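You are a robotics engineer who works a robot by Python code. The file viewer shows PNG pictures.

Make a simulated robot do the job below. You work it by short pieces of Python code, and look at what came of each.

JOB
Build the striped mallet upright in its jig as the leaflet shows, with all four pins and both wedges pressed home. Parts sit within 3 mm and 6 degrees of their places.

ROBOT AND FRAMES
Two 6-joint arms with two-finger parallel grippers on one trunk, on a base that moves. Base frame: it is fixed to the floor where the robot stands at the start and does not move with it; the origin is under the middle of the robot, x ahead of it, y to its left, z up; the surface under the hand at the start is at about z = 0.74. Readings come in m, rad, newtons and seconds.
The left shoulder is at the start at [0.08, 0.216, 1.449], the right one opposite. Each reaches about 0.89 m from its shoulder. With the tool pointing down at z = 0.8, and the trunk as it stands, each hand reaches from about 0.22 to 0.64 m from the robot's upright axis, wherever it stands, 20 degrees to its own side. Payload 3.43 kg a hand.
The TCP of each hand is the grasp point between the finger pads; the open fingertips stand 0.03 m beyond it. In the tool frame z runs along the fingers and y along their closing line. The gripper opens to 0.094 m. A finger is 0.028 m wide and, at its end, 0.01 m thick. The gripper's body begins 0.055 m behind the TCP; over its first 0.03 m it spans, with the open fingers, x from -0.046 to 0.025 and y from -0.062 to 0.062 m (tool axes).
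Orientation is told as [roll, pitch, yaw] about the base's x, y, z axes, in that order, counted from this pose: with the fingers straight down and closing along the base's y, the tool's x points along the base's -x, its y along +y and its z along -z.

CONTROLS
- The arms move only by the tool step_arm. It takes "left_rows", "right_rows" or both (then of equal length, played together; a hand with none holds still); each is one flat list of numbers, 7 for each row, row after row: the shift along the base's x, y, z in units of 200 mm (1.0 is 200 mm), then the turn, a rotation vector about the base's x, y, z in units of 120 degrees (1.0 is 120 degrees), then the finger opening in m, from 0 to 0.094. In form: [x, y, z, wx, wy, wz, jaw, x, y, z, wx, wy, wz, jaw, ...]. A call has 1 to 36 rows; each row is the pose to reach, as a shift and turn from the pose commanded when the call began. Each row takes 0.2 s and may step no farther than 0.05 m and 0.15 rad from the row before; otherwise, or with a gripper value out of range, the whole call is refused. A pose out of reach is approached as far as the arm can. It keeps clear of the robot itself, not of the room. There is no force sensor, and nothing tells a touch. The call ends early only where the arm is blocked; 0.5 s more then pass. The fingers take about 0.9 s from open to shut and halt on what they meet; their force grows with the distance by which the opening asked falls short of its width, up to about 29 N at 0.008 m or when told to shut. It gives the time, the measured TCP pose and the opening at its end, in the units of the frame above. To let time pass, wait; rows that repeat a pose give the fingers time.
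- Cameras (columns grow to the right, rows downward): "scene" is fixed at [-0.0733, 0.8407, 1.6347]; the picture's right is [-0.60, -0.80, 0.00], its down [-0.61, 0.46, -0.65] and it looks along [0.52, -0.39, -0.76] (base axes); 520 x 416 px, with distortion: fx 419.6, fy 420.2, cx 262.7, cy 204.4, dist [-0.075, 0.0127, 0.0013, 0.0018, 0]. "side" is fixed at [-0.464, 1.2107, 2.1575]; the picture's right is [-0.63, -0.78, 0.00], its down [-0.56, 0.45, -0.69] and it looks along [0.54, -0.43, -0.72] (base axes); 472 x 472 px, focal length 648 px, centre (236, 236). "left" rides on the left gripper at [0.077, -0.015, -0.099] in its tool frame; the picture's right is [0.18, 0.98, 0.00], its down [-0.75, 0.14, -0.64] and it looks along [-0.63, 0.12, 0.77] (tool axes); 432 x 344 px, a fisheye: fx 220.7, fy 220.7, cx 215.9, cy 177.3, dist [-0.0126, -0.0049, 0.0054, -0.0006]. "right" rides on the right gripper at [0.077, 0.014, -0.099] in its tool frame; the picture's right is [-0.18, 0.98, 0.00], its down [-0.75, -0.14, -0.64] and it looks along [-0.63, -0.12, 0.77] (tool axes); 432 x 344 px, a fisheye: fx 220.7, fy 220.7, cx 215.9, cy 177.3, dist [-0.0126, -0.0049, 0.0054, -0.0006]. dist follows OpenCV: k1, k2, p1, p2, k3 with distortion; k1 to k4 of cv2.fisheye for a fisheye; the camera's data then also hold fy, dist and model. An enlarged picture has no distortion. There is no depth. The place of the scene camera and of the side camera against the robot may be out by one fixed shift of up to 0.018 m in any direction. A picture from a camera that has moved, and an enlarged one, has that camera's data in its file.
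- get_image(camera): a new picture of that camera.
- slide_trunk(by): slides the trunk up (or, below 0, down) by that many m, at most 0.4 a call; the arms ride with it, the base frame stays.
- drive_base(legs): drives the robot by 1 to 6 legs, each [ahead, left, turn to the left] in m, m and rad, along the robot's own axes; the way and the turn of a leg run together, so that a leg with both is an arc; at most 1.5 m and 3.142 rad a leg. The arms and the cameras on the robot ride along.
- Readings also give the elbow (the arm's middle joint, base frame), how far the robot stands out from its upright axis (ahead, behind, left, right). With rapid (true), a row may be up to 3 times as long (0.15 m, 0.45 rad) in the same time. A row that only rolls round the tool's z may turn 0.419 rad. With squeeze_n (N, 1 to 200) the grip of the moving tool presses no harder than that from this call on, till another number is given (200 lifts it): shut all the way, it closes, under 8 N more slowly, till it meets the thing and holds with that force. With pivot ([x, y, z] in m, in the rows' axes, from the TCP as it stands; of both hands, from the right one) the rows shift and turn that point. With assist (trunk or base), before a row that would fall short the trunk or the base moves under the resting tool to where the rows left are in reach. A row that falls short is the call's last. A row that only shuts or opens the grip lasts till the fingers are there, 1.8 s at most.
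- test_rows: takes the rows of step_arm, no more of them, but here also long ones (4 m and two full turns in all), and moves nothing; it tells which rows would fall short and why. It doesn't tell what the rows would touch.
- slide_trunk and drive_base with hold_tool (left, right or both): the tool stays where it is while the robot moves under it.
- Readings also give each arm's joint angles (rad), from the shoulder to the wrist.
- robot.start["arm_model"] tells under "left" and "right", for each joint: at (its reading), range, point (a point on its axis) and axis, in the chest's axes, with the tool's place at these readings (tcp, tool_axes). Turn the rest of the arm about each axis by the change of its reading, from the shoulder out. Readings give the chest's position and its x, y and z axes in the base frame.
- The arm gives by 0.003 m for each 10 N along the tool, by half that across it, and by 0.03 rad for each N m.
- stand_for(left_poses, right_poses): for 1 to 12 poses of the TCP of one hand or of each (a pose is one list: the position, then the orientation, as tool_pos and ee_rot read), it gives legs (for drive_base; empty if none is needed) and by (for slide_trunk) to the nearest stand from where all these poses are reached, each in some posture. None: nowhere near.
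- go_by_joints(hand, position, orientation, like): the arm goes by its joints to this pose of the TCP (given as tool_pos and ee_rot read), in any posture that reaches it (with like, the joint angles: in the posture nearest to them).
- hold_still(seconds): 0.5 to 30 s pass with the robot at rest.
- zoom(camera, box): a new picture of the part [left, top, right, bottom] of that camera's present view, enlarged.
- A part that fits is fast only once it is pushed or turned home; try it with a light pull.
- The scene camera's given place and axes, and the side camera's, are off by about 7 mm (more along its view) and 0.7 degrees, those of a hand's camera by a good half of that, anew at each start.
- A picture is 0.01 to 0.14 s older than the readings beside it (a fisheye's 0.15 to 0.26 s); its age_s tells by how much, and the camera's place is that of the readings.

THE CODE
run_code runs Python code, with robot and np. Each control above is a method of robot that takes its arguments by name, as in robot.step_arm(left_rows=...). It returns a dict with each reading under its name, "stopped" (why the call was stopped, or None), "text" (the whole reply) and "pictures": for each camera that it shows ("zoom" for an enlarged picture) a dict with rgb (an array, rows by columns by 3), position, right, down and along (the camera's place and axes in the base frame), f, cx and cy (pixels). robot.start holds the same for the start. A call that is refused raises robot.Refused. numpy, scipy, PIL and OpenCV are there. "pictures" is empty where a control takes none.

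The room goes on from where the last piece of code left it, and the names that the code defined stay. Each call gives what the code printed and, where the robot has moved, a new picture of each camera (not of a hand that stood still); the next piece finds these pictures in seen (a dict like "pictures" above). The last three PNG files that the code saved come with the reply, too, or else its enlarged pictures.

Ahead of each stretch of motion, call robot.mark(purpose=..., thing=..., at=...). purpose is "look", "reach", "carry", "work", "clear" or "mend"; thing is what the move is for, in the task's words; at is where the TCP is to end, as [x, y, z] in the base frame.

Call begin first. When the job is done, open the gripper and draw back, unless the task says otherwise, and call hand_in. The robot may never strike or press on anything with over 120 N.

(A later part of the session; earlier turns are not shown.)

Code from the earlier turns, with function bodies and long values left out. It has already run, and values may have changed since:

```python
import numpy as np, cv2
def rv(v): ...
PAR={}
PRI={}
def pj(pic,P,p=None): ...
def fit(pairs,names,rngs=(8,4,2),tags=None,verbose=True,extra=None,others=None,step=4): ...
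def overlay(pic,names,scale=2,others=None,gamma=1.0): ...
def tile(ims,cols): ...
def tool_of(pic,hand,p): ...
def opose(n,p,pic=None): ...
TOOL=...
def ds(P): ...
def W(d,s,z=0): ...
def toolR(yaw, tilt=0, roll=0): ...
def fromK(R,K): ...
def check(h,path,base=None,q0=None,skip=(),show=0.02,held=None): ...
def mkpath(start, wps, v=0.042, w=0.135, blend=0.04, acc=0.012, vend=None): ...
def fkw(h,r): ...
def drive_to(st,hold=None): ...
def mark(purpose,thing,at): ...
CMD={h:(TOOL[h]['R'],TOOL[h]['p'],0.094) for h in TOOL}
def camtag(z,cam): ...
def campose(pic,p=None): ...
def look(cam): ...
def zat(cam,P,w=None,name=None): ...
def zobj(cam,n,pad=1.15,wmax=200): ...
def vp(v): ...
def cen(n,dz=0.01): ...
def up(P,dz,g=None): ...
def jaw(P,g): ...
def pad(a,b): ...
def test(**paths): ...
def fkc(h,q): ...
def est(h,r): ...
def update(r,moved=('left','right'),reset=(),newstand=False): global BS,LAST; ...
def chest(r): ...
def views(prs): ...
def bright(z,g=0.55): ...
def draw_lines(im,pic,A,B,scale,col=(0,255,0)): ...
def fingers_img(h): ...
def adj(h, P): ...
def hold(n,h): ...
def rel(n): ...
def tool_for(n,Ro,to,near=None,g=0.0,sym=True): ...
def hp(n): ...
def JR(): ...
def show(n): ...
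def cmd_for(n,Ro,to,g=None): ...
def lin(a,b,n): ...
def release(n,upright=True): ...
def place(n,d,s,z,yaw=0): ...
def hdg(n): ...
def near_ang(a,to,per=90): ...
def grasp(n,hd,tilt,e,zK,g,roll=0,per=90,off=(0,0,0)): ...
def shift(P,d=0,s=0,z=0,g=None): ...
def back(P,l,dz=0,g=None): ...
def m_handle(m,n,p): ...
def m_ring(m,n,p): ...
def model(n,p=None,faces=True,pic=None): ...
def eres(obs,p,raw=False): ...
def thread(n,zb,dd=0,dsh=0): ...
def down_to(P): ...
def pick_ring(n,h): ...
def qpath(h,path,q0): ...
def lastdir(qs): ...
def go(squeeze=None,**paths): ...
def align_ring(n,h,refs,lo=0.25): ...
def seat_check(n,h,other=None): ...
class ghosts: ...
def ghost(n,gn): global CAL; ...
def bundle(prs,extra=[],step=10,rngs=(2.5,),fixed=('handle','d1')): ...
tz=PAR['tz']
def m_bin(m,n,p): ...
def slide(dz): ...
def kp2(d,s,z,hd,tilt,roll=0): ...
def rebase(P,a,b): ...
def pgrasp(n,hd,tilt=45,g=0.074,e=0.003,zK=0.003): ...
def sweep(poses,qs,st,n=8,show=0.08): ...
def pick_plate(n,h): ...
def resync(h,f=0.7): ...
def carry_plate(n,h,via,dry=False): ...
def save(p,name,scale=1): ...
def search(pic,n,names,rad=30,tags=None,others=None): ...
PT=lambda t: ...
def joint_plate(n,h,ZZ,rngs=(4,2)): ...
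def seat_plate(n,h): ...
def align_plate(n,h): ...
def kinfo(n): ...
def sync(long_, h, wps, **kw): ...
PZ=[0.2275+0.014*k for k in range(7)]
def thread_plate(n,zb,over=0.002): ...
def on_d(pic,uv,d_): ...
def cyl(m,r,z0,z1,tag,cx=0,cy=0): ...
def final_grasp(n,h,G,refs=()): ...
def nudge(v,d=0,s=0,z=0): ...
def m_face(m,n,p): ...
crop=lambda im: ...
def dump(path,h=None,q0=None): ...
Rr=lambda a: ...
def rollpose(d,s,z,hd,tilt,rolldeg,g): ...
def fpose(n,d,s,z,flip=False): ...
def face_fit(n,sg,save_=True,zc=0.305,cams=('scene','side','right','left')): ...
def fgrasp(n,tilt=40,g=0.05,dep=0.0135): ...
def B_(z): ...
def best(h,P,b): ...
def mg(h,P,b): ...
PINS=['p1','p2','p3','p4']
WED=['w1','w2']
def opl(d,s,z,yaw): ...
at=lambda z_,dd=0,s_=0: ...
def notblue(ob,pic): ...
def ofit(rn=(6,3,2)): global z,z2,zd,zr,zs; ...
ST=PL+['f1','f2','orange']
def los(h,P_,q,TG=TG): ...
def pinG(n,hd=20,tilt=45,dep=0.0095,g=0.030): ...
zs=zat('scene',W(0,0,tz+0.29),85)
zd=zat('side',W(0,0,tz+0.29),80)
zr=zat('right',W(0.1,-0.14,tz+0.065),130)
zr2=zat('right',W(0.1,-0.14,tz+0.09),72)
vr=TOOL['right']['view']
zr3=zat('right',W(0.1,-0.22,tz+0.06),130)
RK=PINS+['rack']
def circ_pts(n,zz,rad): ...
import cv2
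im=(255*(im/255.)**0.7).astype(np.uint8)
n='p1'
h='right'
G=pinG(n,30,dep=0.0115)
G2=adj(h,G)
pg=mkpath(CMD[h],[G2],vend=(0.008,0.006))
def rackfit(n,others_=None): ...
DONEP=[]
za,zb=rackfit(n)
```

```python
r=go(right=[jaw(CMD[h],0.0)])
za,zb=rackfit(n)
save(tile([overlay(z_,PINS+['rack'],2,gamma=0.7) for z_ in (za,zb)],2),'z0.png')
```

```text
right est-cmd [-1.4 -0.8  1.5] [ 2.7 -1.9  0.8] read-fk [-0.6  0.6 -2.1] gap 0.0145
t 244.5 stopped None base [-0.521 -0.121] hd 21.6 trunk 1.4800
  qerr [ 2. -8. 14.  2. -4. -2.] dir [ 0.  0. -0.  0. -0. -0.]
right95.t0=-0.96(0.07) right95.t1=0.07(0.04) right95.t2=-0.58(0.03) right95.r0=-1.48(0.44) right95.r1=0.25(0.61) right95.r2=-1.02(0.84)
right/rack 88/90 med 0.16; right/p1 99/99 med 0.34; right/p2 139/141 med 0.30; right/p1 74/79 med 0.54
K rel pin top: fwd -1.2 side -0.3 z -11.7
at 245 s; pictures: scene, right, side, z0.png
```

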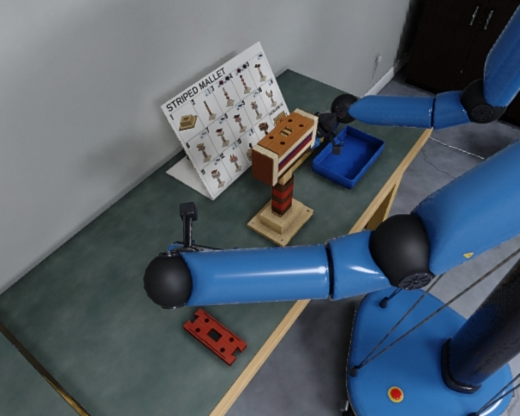

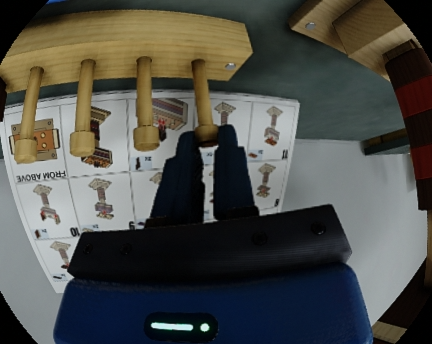

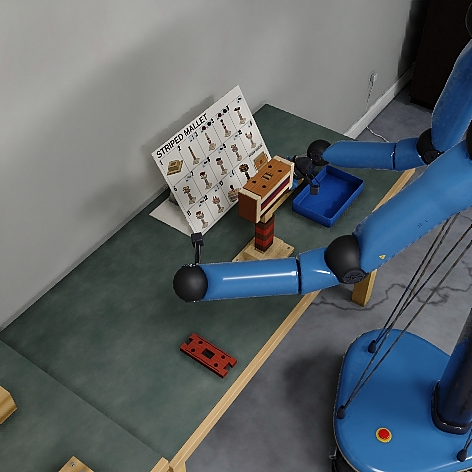

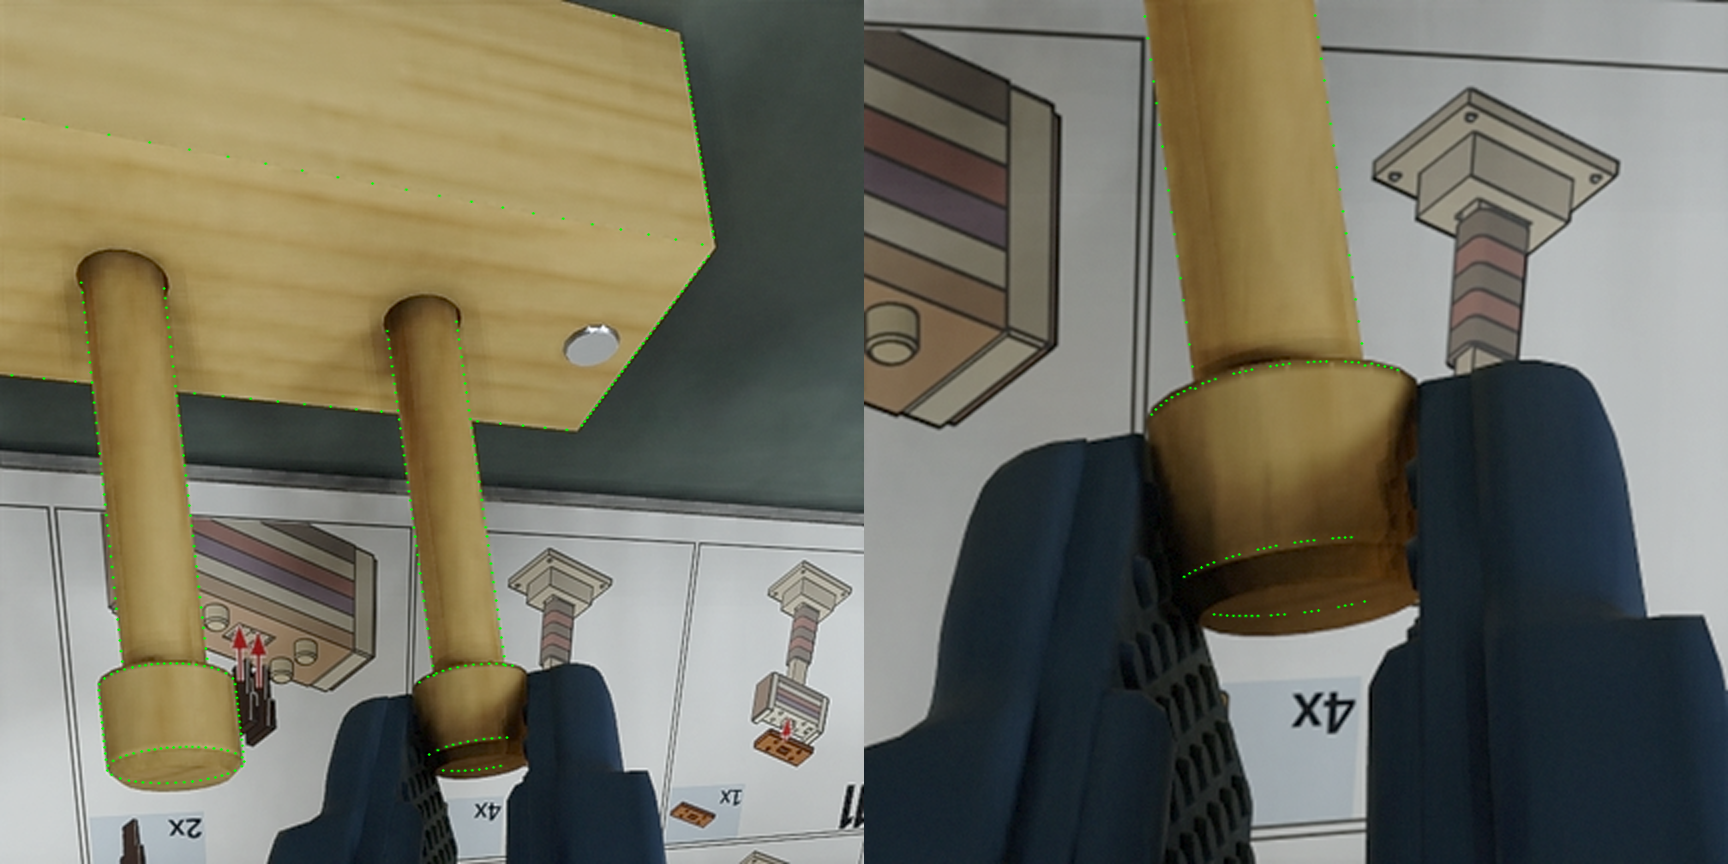

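```python
hold(n,h)
HOLES={'p1':(0.015,-0.037),'p2':(0.015,0.037),'p3':(-0.015,0.037),'p4':(-0.015,-0.037)}
c=CMD[h]
mark('carry','first pin',fromK(c[0],W(*HOLES[n],tz+PZ[6]+0.0005)))
r=go(right=[up(c,z_) for z_ in (0.003,0.010,0.018,0.022)])
def pinfit(n,extra=[]):
    P_=opose(n,PAR)[1]; za=zat('right',P_+[0,0,-0.045],170); zb=zat('right',P_+[0,0,-0.008],72)
    fit([(za,n),(zb,n)]+extra,hp(n),rngs=(6,3,2),others=[n,'rack']); 
    Rr_,tr_=rel(n); k_=Rr_.T@(np.array([0.014,0,0.03])-tr_); print('K depth below top %.1f'%(-k_[2]*1000), 'axis in tool',np.round(Rr_[:,2],3), 'top in tool',np.round(tr_*1000,1)); return za,zb
print(np.round(rel(n)[0][:,2],3),np.round(rel(n)[1]*1000,1))
za,zb=pinfit(n); show(n)
save(tile([overlay(z_,PINS+['rack'],2,gamma=0.7) for z_ in (za,zb)],2),'z0.png')
```

```text
right est-cmd [-0.7 -1.3  0.5] [4.4 0.4 2.5] read-fk [-0.1 -0.4 -3. ] gap 0.0145
t 245.7 stopped None base [-0.521 -0.121] hd 21.6 trunk 1.4800
  qerr [  5.  -5.   8.  11.  -4. -11.] dir [ 0. -1.  1. -1. -1.  1.]
[-0.707  0.003 -0.707] [ 4.9  0.3 22.6]
p1.ht0=0.09(0.25) p1.ht1=-0.02(0.19) p1.ht2=-0.22(0.11) p1.hr0=-0.21(3.78) p1.hr1=7.91(4.81) p1.hr2=-0.66(19.45)
right/p1 108/110 med 0.20; right/p1 69/78 med 0.22
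K depth below top 11.4 axis in tool [-0.711 -0.003 -0.703] top in tool [ 5.   0.2 22.8]
p1 d,s,z(mm over table) [ 101.88 -140.52  118.21] rot about u,-v,z (deg) [ 0.1  -0.39 74.11]
at 246 s; pictures: scene, right, side, z0.png
```

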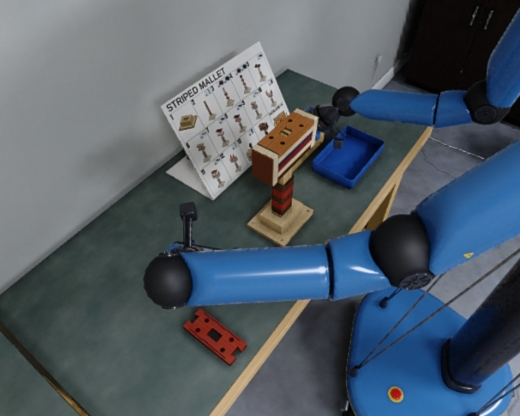

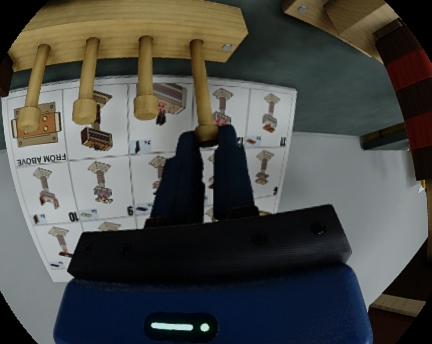

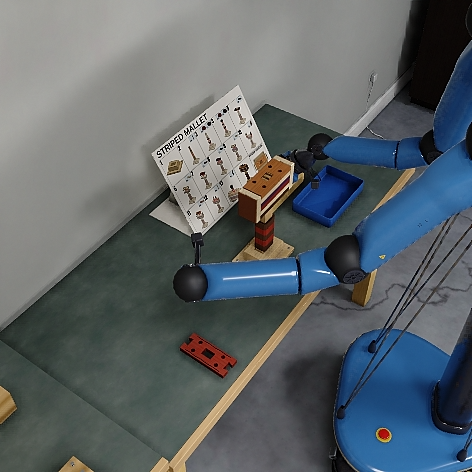

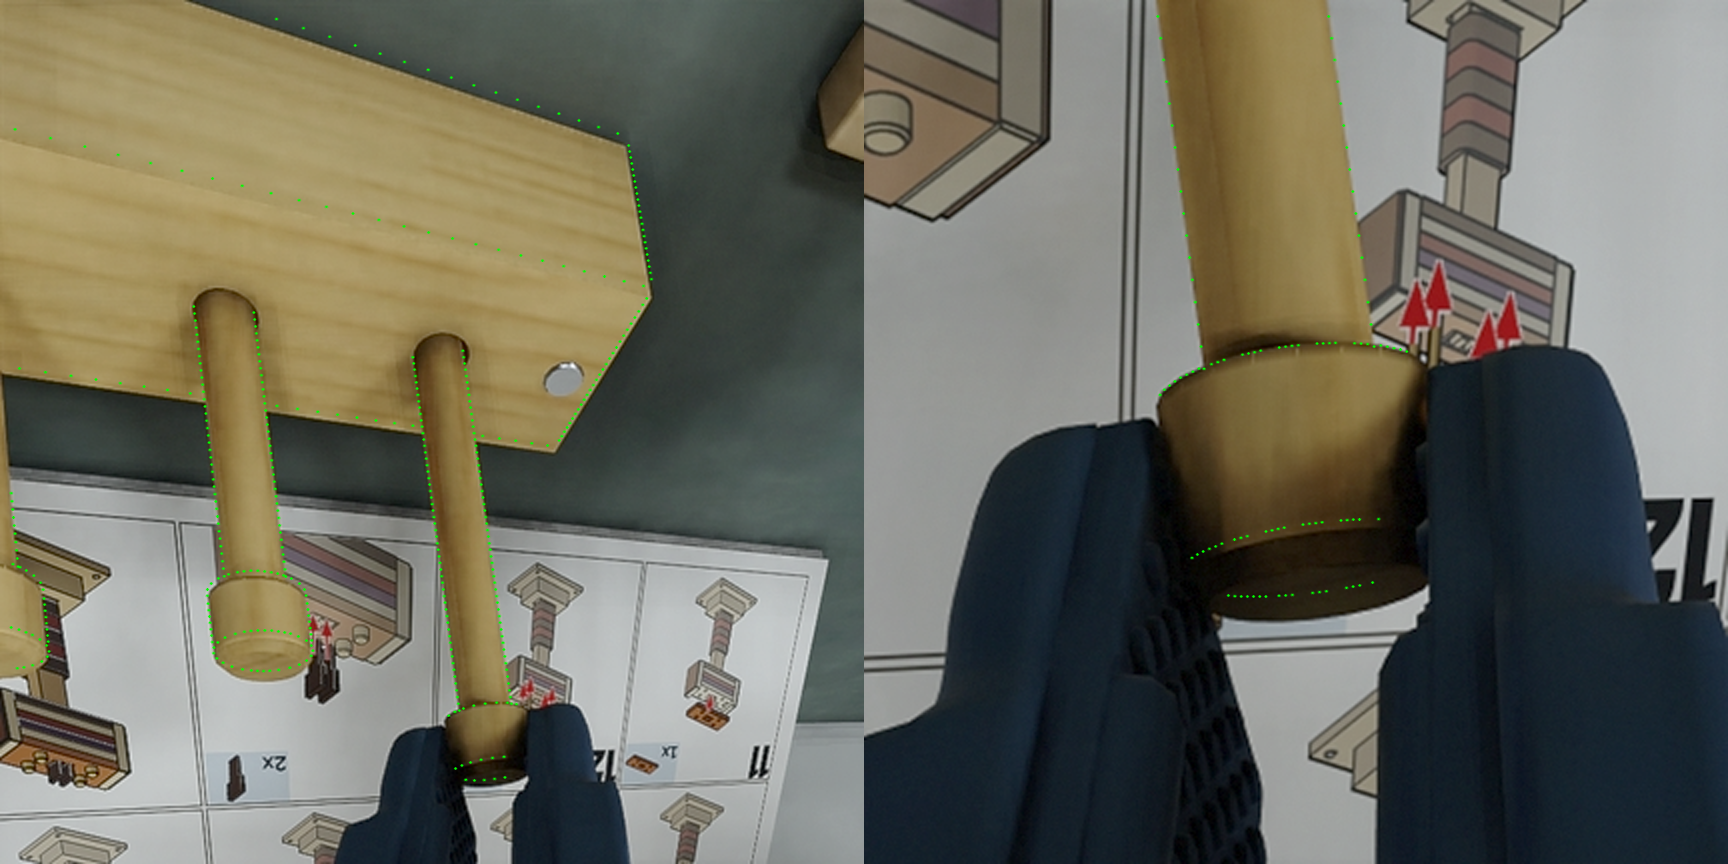

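```python
def pin_tool(n,d,s,ztop,hd,g=0.0):
    # tool pose with heading hd that holds the pin upright with its top at (d,s,ztop)
    Rr_,tr_=rel(n); R=toolR(hd,45); a=R@Rr_[:,2]; ax=np.cross(a,[0,0,1]); R=rv(ax/max(np.linalg.norm(ax),1e-9)*np.arcsin(min(1,np.linalg.norm(ax))))@R
    return (R,W(d,s,tz+ztop)-R@tr_,g)
def pin_cmd(n,d,s,ztop,g=None):
    Ro,t=opose(n,PAR); a=Ro[:,2]; ax=np.cross(a,[0,0,1]); dR=rv(ax/max(np.linalg.norm(ax),1e-9)*np.arcsin(min(1,np.linalg.norm(ax))))
    c=CMD['right']; Rt,pt=tool_of({'tool':TOOL},'right',PAR)
    return (dR@c[0],c[1]+(W(d,s,tz+ztop)+dR@(pt-t)-pt),c[2] if g is None else g)
PAR['pn.L']=0.097
c=CMD[h]; hd_,hs_=HOLES[n]; ZHV=PZ[6]+0.097+0.004
HOV=pin_tool(n,hd_,hs_,ZHV,25)
via=[up(c,0.022),pin_tool(n,0.088,-0.152,0.25,30),pin_tool(n,0.055,-0.135,0.415,28),pin_tool(n,hd_+0.004,hs_-0.012,ZHV+0.014,25)]
p=mkpath(c,via+[HOV],blend=0.035,vend=(0.004,0.005)); dump(p,h); check(h,p,show=0.04)
```

```text
0 [ 0.092 -0.146  0.89 ] hd 30 tilt 45 xz -0.71 0.0 [ 0.16 -0.01  0.    1.43  0.34 -0.69 -0.49] 1.13
1 [ 0.09  -0.148  0.913] hd 30 tilt 45 xz -0.71 0.0 [ 0.16 -0.03  0.    1.53  0.32 -0.77 -0.45] 1.03
2 [ 0.086 -0.152  0.949] hd 30 tilt 45 xz -0.71 0.0 [ 0.17 -0.06  0.    1.67  0.29 -0.87 -0.42] 0.89
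3 [ 0.08  -0.156  0.988] hd 30 tilt 45 xz -0.71 0.0 [ 0.18 -0.08  0.    1.82  0.27 -0.99 -0.39] 0.75
4 [ 0.074 -0.157  1.028] hd 30 tilt 45 xz -0.71 0.0 [ 0.18 -0.08  0.    1.95  0.25 -1.11 -0.34] 0.62
5 [ 0.066 -0.152  1.068] hd 29 tilt 45 xz -0.71 0.0 [ 0.16 -0.08  0.    2.07  0.22 -1.23 -0.28] 0.5
6 [ 0.058 -0.148  1.108] hd 29 tilt 45 xz -0.71 0.0 [ 0.13 -0.06  0.    2.18  0.19 -1.35 -0.23] 0.39
7 [ 0.05  -0.144  1.147] hd 28 tilt 45 xz -0.71 0.0 [ 0.11 -0.02  0.    2.28  0.16 -1.49 -0.18] 0.29
8 [ 0.038 -0.127  1.178] hd 27 tilt 45 xz -0.71 0.0 [ 0.03  0.03  0.    2.35  0.1  -1.59 -0.1 ] 0.22
9 [ 0.022 -0.09   1.183] hd 26 tilt 45 xz -0.71 0.0 [-0.11  0.04  0.    2.36 -0.02 -1.6   0.02] 0.21
10 [ 0.011 -0.061  1.185] hd 25 tilt 45 xz -0.71 0.0 [-0.23  0.05  0.    2.34 -0.12 -1.61  0.11] 0.22
11 [ 0.005 -0.046  1.177] hd 25 tilt 45 xz -0.71 0.0 [-0.28  0.05  0.    2.32 -0.16 -1.59  0.15] 0.25
12 [ 0.004 -0.043  1.173] hd 25 tilt 45 xz -0.71 0.0 [-0.29  0.04  0.    2.31 -0.17 -1.58  0.16] 0.26
right rows 13 unreach [] margin 0.21  dq 0.15 | rack:held -0@0, orange:held 4@12, f2:held 12@11, handle2:held 12@12, p2:held 16@2, cream2:held 18@12, f2:body 28@1, table:held 32@0, p2:tip 32@0, purple:held 32@12
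at 246 s; pictures: none, as the robot has not moved
```

```python
r=go(right=p+[p[-1]]*2); show(n)
def pin_views(n,zc=0.35):
    d_,s_=HOLES[n]
    Z=dict(scene=zat('scene',W(d_,s_,tz+zc),75),side=zat('side',W(d_,s_,tz+zc),72),hand=zat('right',W(d_,s_,tz+zc),170),
           scene2=zat('scene',W(d_,s_,tz+PZ[6]+0.008),44),side2=zat('side',W(d_,s_,tz+PZ[6]+0.008),44),hand2=zat('right',W(d_,s_,tz+PZ[6]+0.008),72))
    return Z
Z=pin_views(n)
NM=ST+['handle']+DONEP+[n]
save(tile([overlay(Z[k_],NM,2,gamma=0.8) for k_ in ('scene','hand','scene2','hand2')],2),'z0.png')
```

```text
right est-cmd [-0.7  2.2 -0.6] [ 0.1 -0.1  2.4] read-fk [ 0.5 -0.3 -0.4] gap 0.0145
t 248.9 stopped None base [-0.521 -0.121] hd 21.6 trunk 1.4800
  qerr [-6.  2. -5. -2.  3.  3.] dir [-1. -1. -1. -1.  1.  1.]
p1 d,s,z(mm over table) [ 14.95 -34.65 411.92] rot about u,-v,z (deg) [-0.01  0.   69.11]
at 249 s; pictures: scene, right, side, z0.png
```

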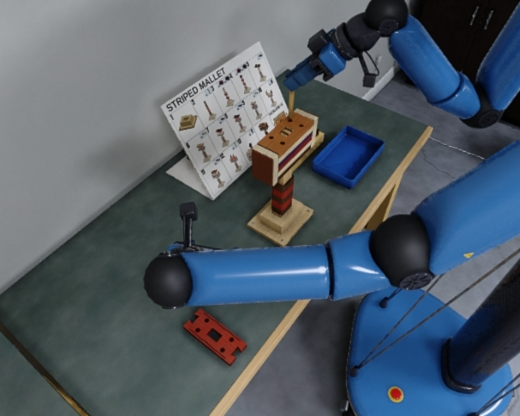

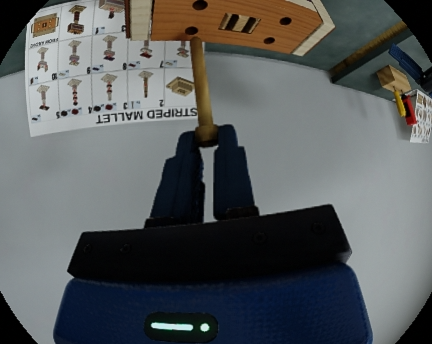

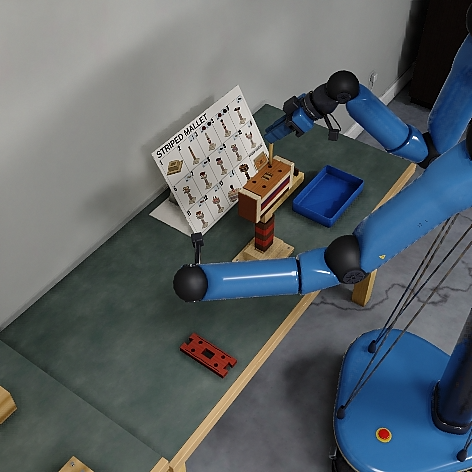

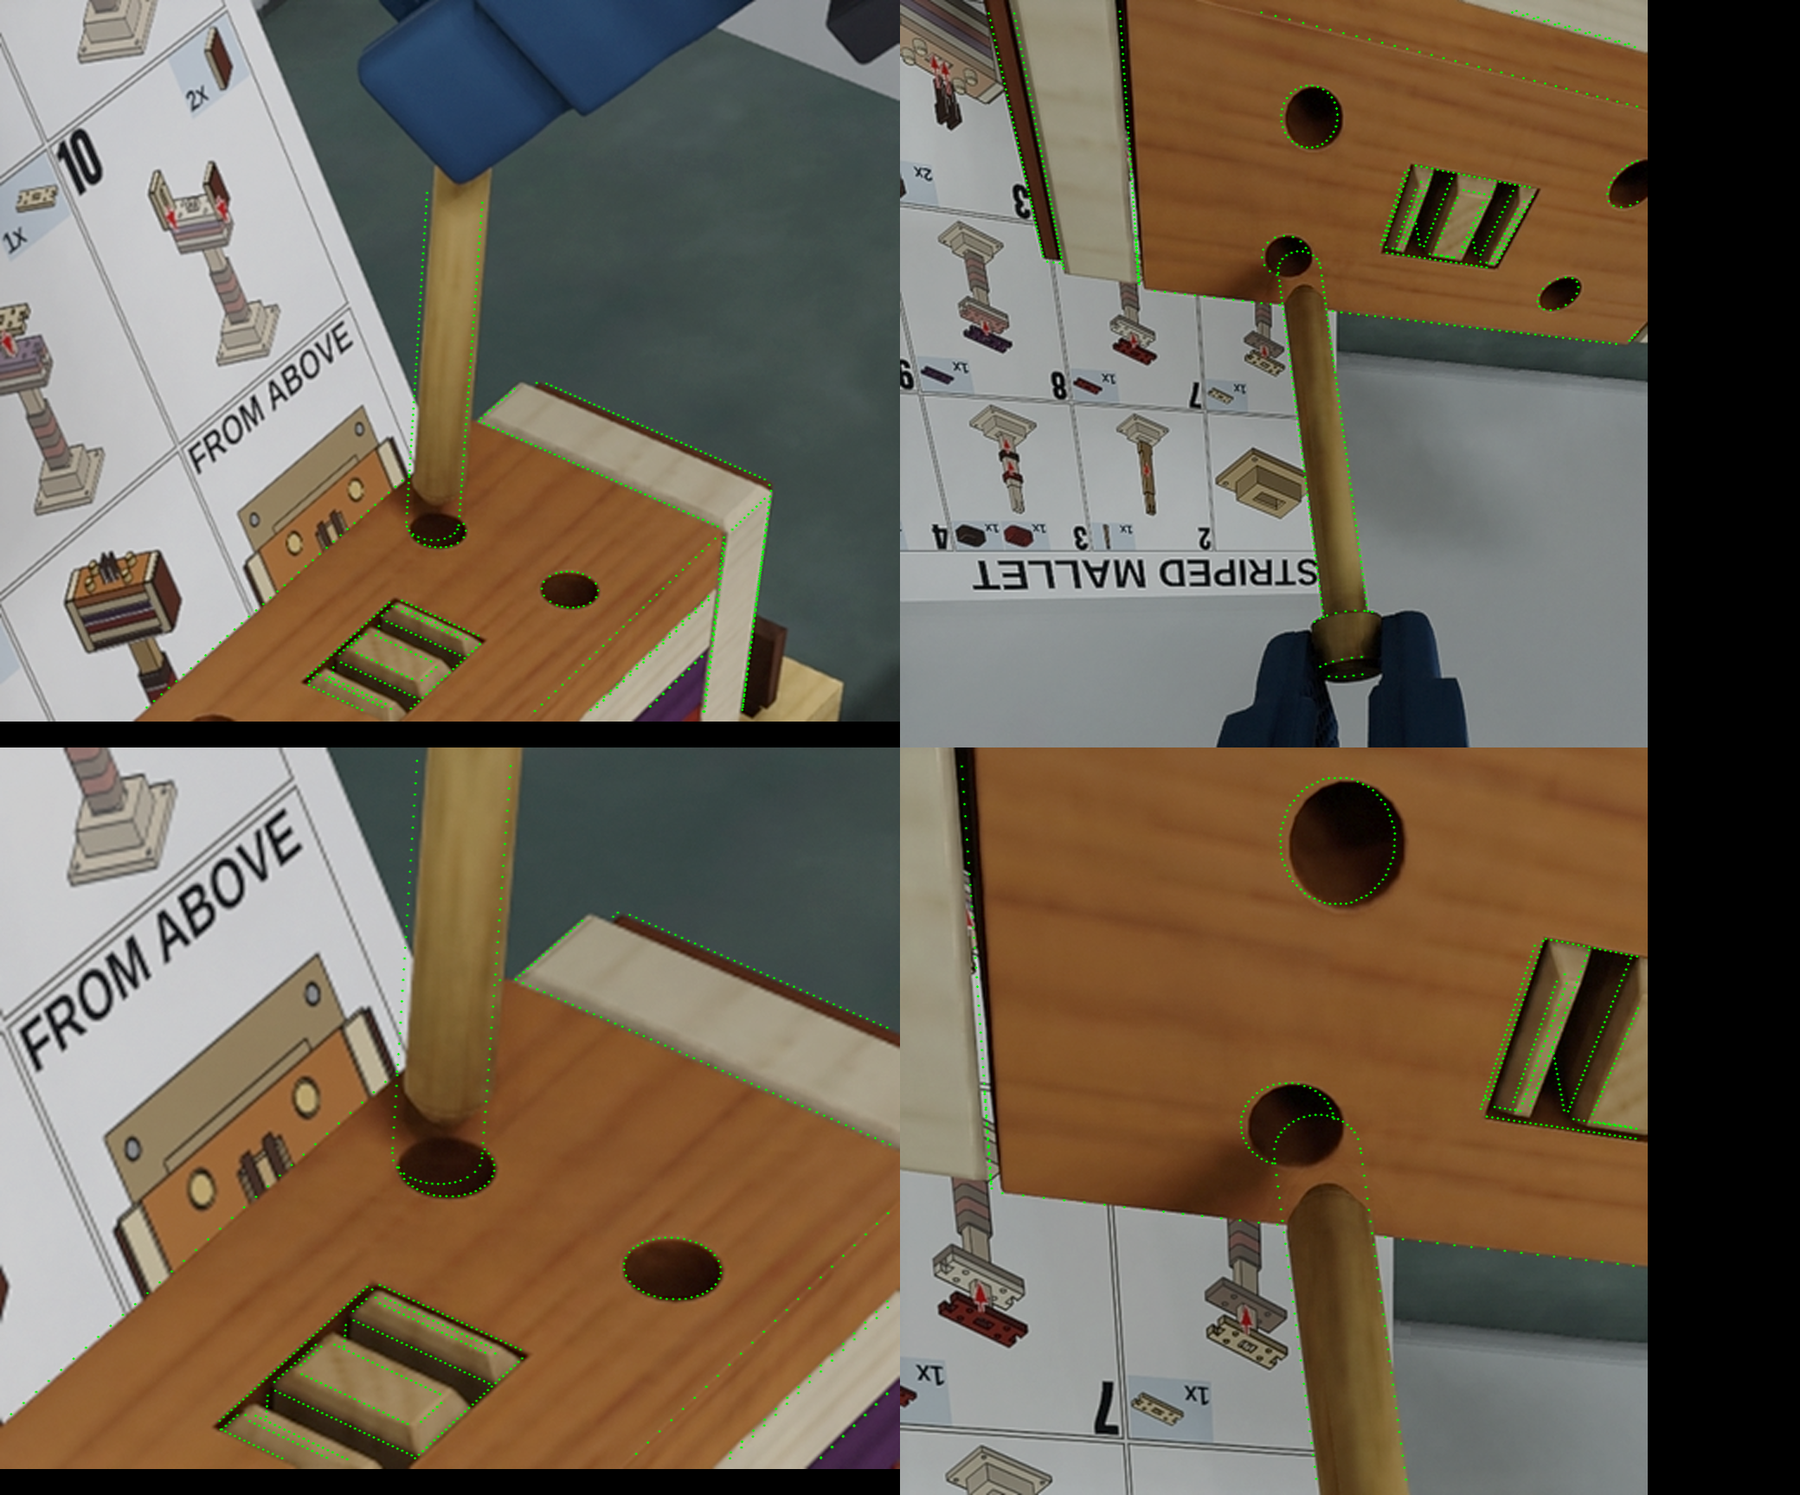

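```python
PAR['pn.L']=0.0855
def pin_fit(n,Z,rn=(8,4,2),save_=True):
    NM=ST+['handle']+DONEP+[n]; vr=TOOL['right']['view']
    fit([(Z['hand'],'orange'),(Z['hand2'],'orange')],vp(vr),rngs=(8,4,2),others=NM,verbose=False); show(n)
    fit([(z_,n) for z_ in Z.values()]+[(Z['hand'],'orange'),(Z['hand2'],'orange')],hp(n)+vp(vr),rngs=rn,others=NM,verbose=False); show(n)
    Ro,t=opose(n,PAR); tip=t-PL_*Ro[:,2]; print('tip - hole (d,s) mm',np.round((ds(tip)[:2]-hole(n))*1000,2),'tip above plate',round((tip[2]-tz-PZ[6])*1000,1),' top - hole',np.round((ds(t)[:2]-hole(n))*1000,2))
    Rr_,tr_=rel(n); k_=Rr_.T@(np.array([0.014,0,0.03])-tr_); print('K depth below top %.1f'%(-k_[2]*1000))
    if save_: save(tile([overlay(Z[k_],NM,2,gamma=0.8) for k_ in ('side','hand','scene2','hand2')],2),'z0.png')
PL_=0.090
def hole(n):
    Ro,t=opose('orange',PAR); return ds(t+Ro@np.array([HOLES[n][1],-HOLES[n][0],0]))[:2]
print(hole(n)); print({k_:round(v_*1000,2) for k_,v_ in PAR.items() if k_.startswith('pl')})
pin_fit(n,Z)
```

```text
[ 0.0154 -0.0376]
{'pl.L': np.float64(139.87), 'pl.W': np.float64(57.96), 'pl.T': 13.9, 'pl.na': np.float64(17.07), 'pl.nb': np.float64(24.94), 'pl.nd': np.float64(12.44), 'pl.ha': np.float64(30.62), 'pl.hb': np.float64(20.48), 'pl.r': np.float64(5.32), 'pl.px': np.float64(36.99), 'pl.py': np.float64(15.0)}
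p1 d,s,z(mm over table) [ 14.27 -35.82 412.66] rot about u,-v,z (deg) [ 0.   -0.04 69.14]
p1 d,s,z(mm over table) [ 14.2  -35.92 410.33] rot about u,-v,z (deg) [-0.35 -0.19 69.18]
tip - hole (d,s) mm [-0.98  2.2 ] tip above plate 8.8  top - hole [-1.24  1.67]
K depth below top 9.1
at 249 s; pictures: z0.png
```

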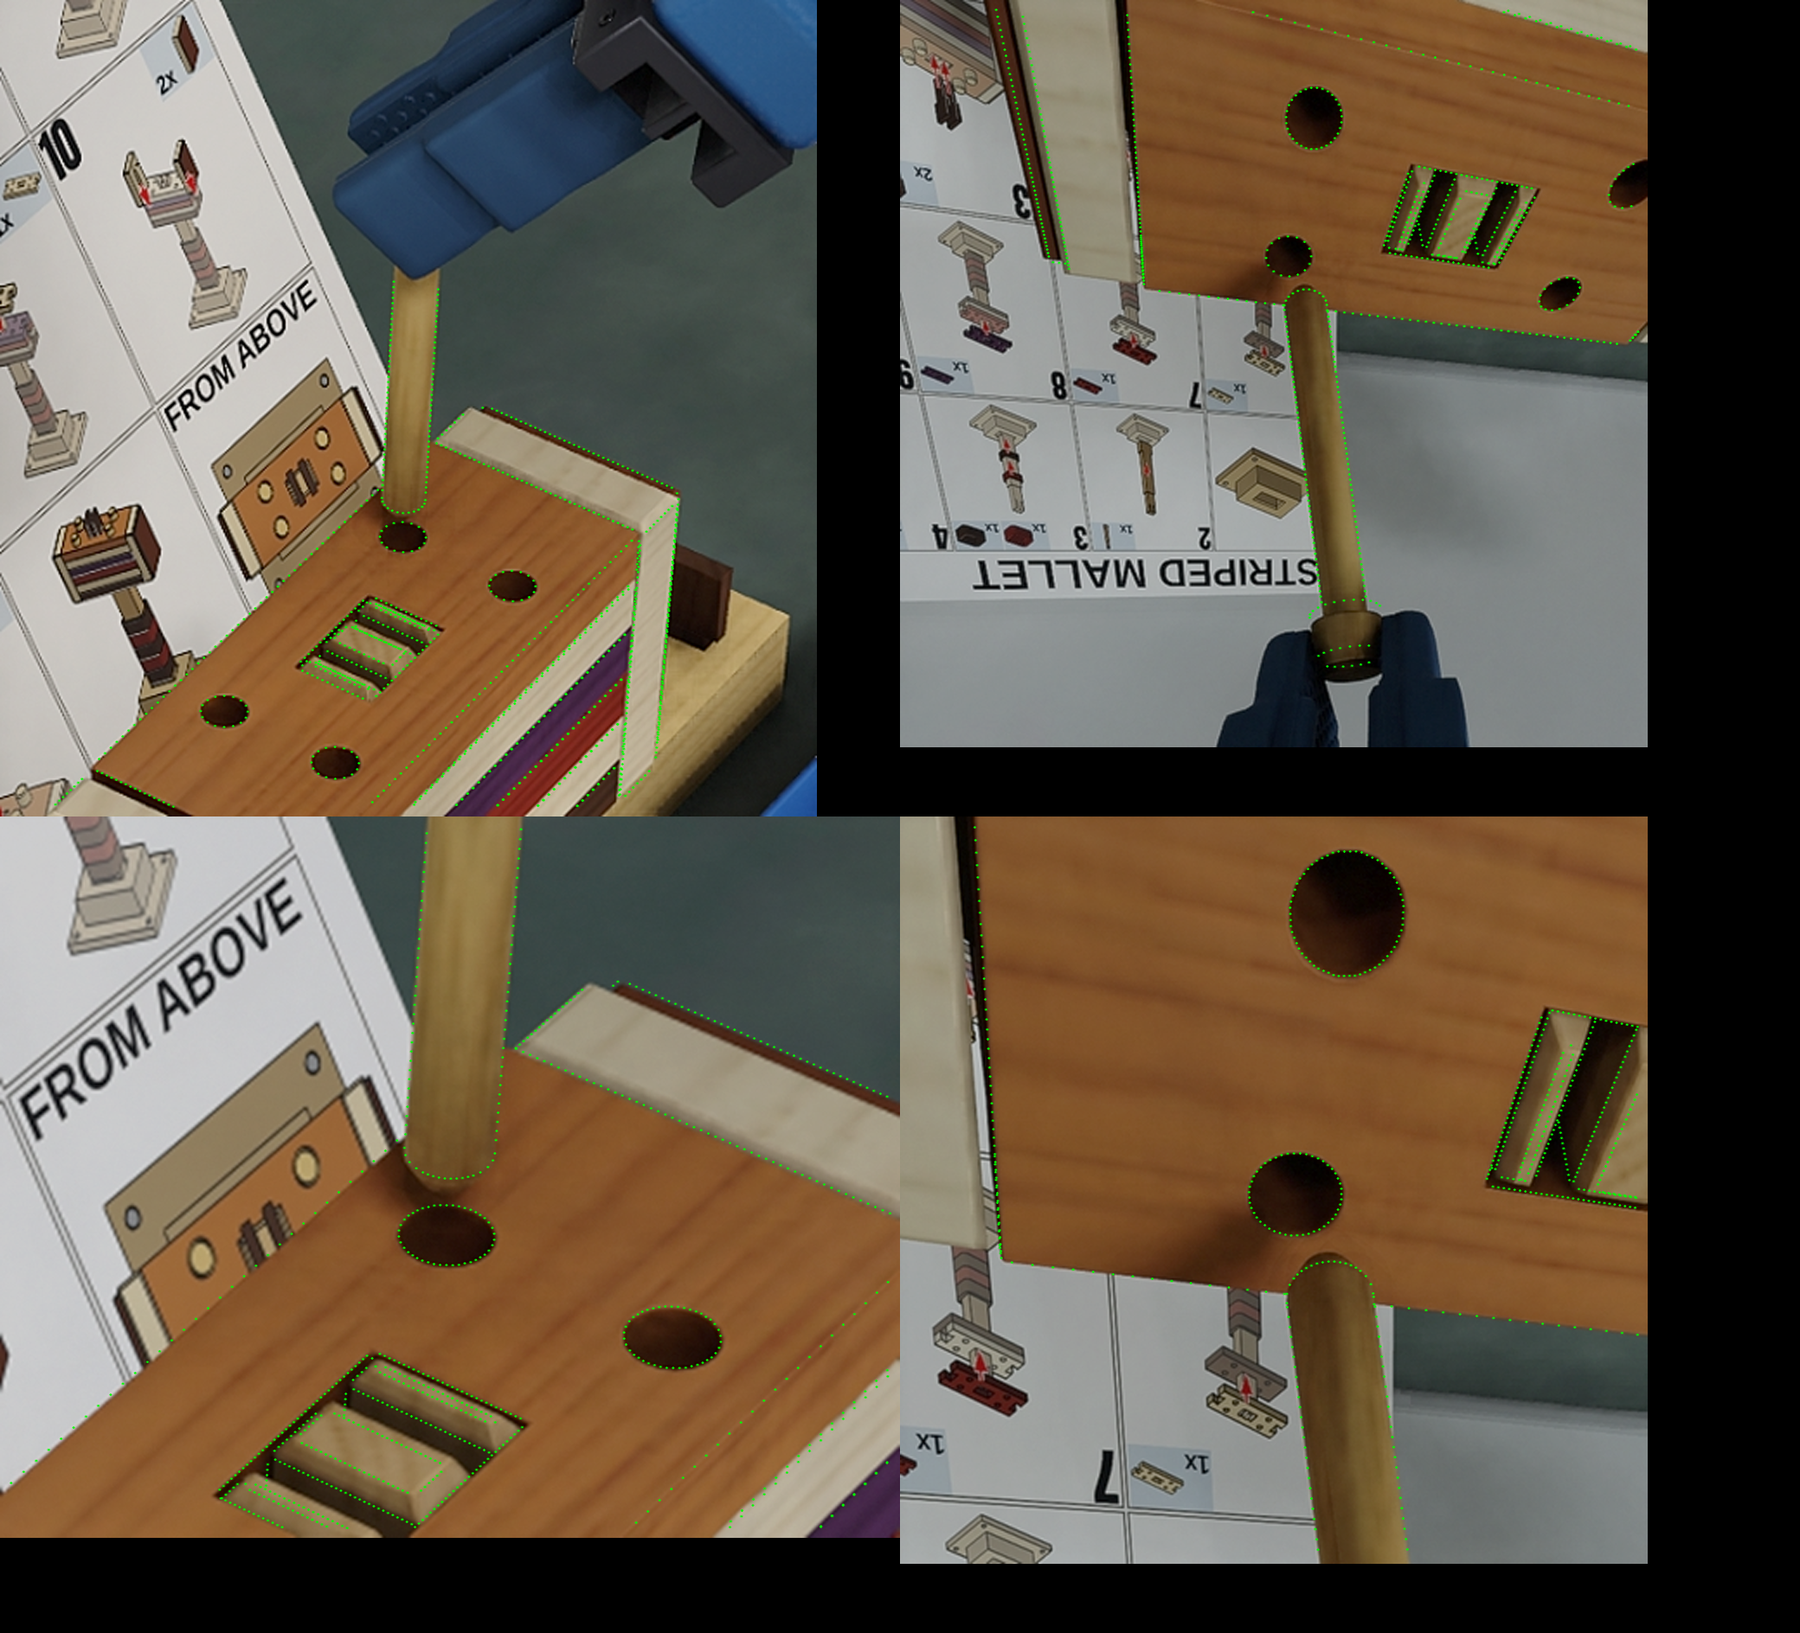

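```python
PAR['pn.L']=0.0878; PL_=0.091; PAR[n+'.ht2']=0.0
Z['head']=zat('right',opose(n,PAR)[1]+[0,0,-0.008],72)
pin_fit(n,Z,rn=(4,2,2))
```

```text
p1 d,s,z(mm over table) [ 14.19 -35.92 412.9 ] rot about u,-v,z (deg) [-0.36 -0.2  69.18]
p1 d,s,z(mm over table) [ 14.18 -35.84 412.68] rot about u,-v,z (deg) [-0.31 -0.13 69.1 ]
tip - hole (d,s) mm [-0.99  2.17] tip above plate 10.2  top - hole [-1.26  1.74]
K depth below top 11.4
at 249 s; pictures: z0.png
```

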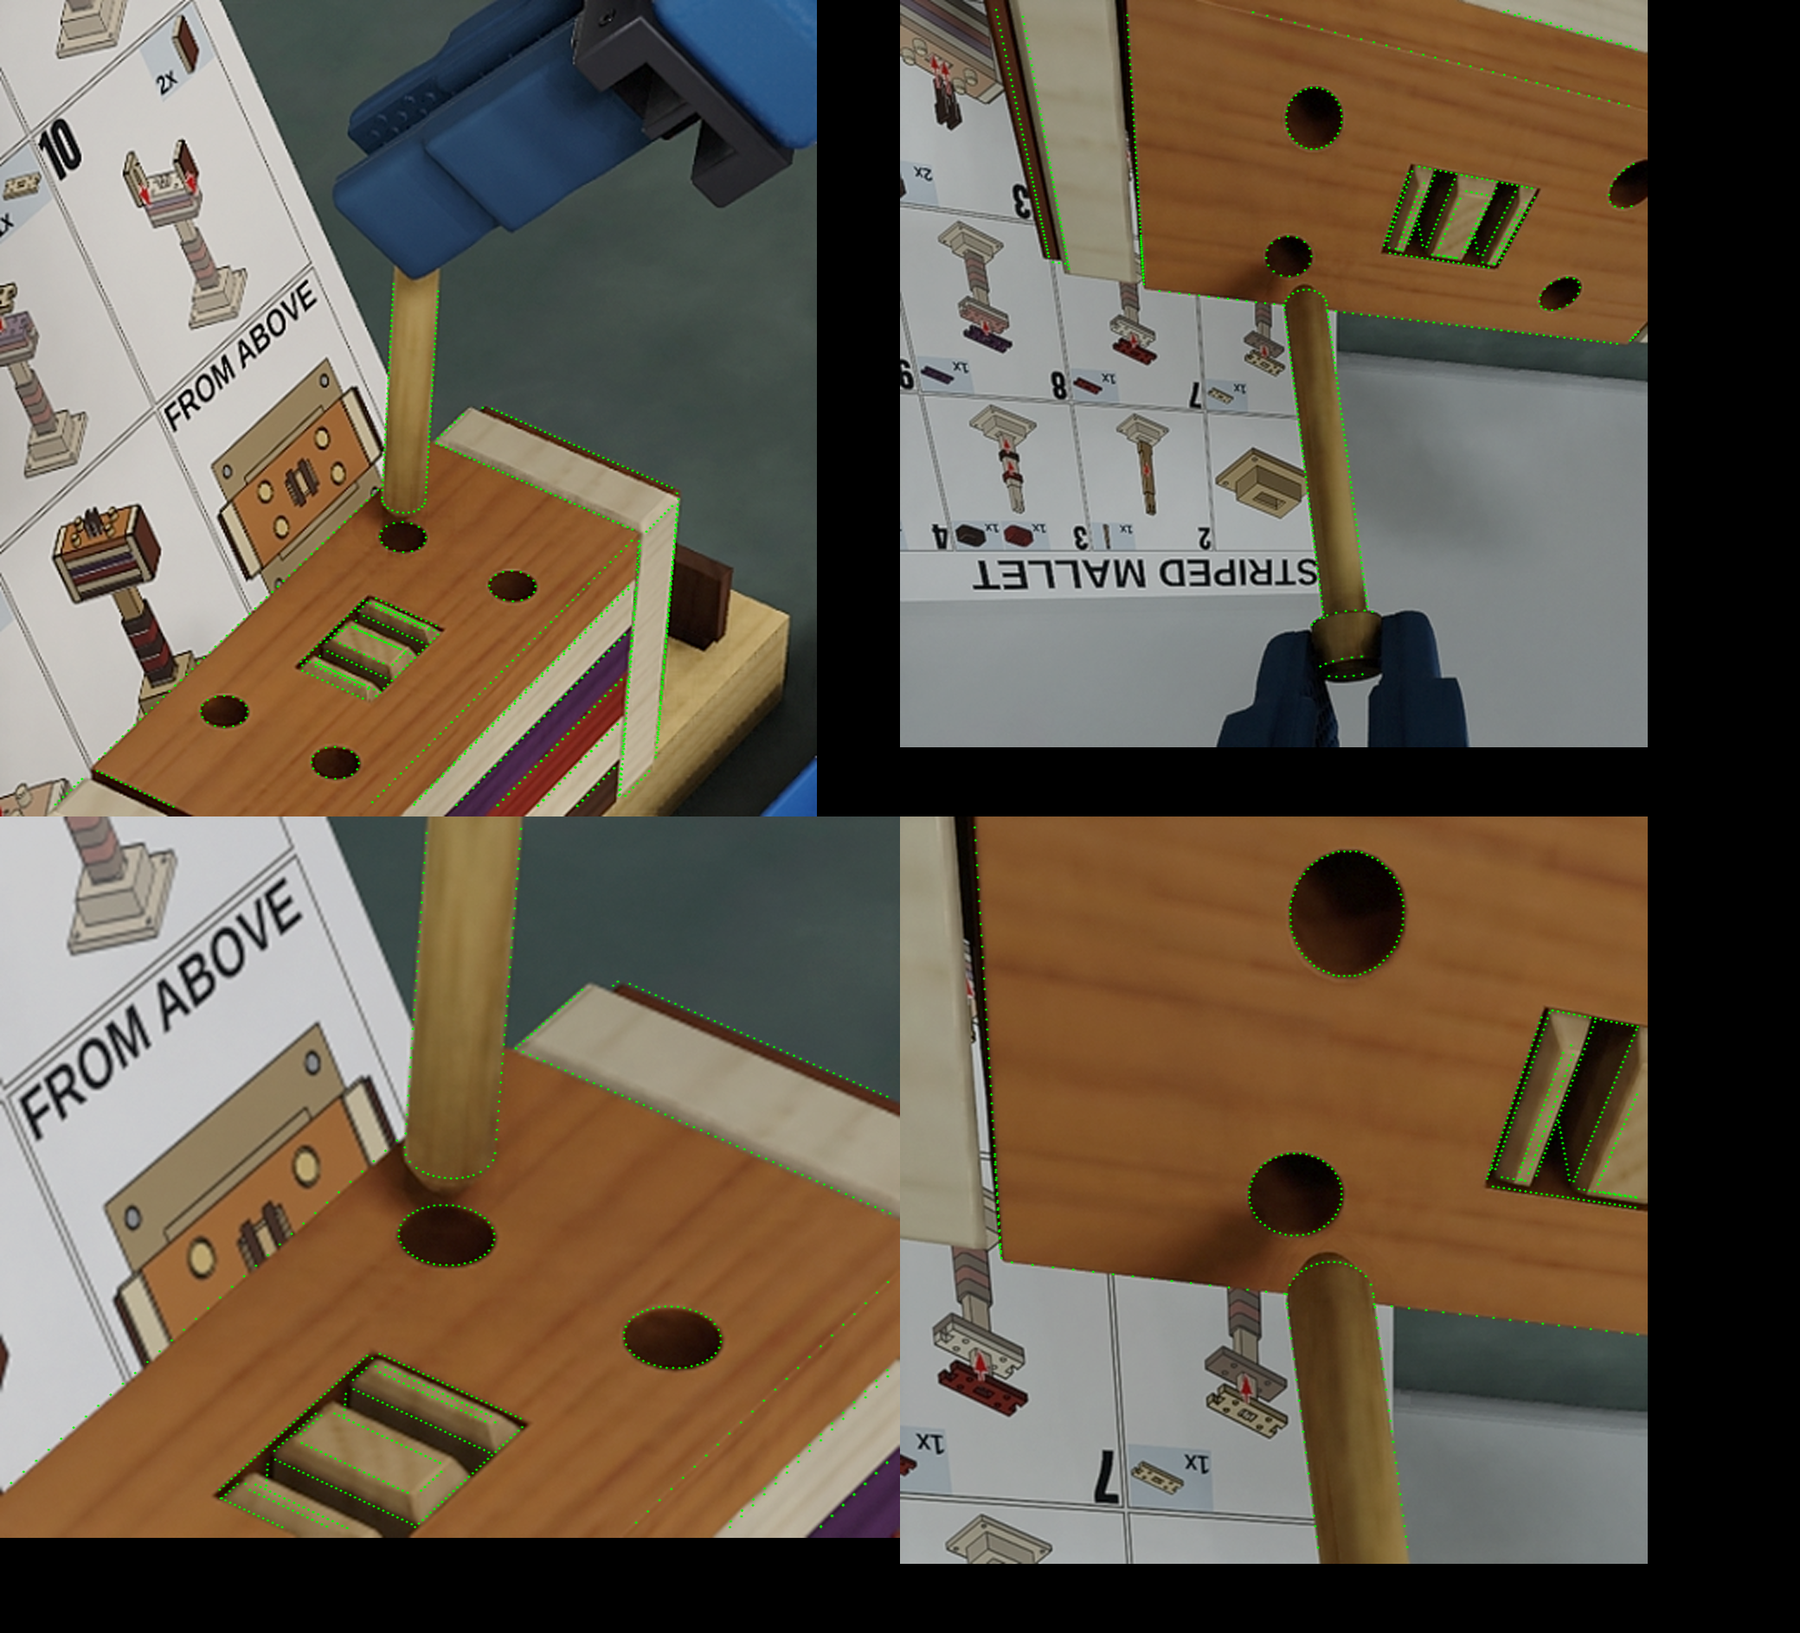

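```python
def pin_cmd(n,d,s,ztop,g=None,keep=0.4):
    Ro,t=opose(n,PAR); a=Ro[:,2]; ax=np.cross(a,[0,0,1]); dR=rv(ax/max(np.linalg.norm(ax),1e-9)*np.arcsin(min(1,np.linalg.norm(ax))))
    c=CMD['right']; Rt,pt=tool_of({'tool':TOOL},'right',PAR); e=TOOL['right']['p']-c[1]
    return (dR@c[0],c[1]+(W(d,s,tz+ztop)+dR@(pt-t)-pt)+(1-keep)*e,c[2] if g is None else g)
def tgt(n): return 0.65*hole(n)+0.35*np.array(HOLES[n])
ZT=PZ[6]+PL_   # head top when the tip is at the plate's top
p=[pin_cmd(n,*tgt(n),ZT+z_) for z_ in (0.008,0.004,0.001,-0.002,-0.006,-0.012)]
r=go(right=p+[p[-1]]); show(n)
Z=pin_views(n); Z['head']=zat('right',opose(n,PAR)[1]+[0,0,-0.008],72); pin_fit(n,Z,rn=(6,3,2))
```

```text
right est-cmd [-1.5  0.2 -0.5] [-1.1  3.3  2.4] read-fk [-0.2 -1.  -0.2] gap 0.0145
t 250.8 stopped None base [-0.521 -0.121] hd 21.6 trunk 1.4800
  qerr [-3.  0.  0.  0. -3.  2.] dir [ 0.4 -1.  -1.  -0.1  1.   1. ]
p1 d,s,z(mm over table) [ 14.6  -36.5  389.48] rot about u,-v,z (deg) [ 0.19 -0.08 69.07]
p1 d,s,z(mm over table) [ 15.02 -37.06 389.79] rot about u,-v,z (deg) [ 0.27  0.04 69.35]
p1 d,s,z(mm over table) [ 13.97 -37.39 390.23] rot about u,-v,z (deg) [-0.01  0.09 69.29]
tip - hole (d,s) mm [-1.38  0.09] tip above plate -12.3  top - hole [-1.47  0.2 ]
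K depth below top 11.8
at 251 s; pictures: scene, right, side, z0.png
```

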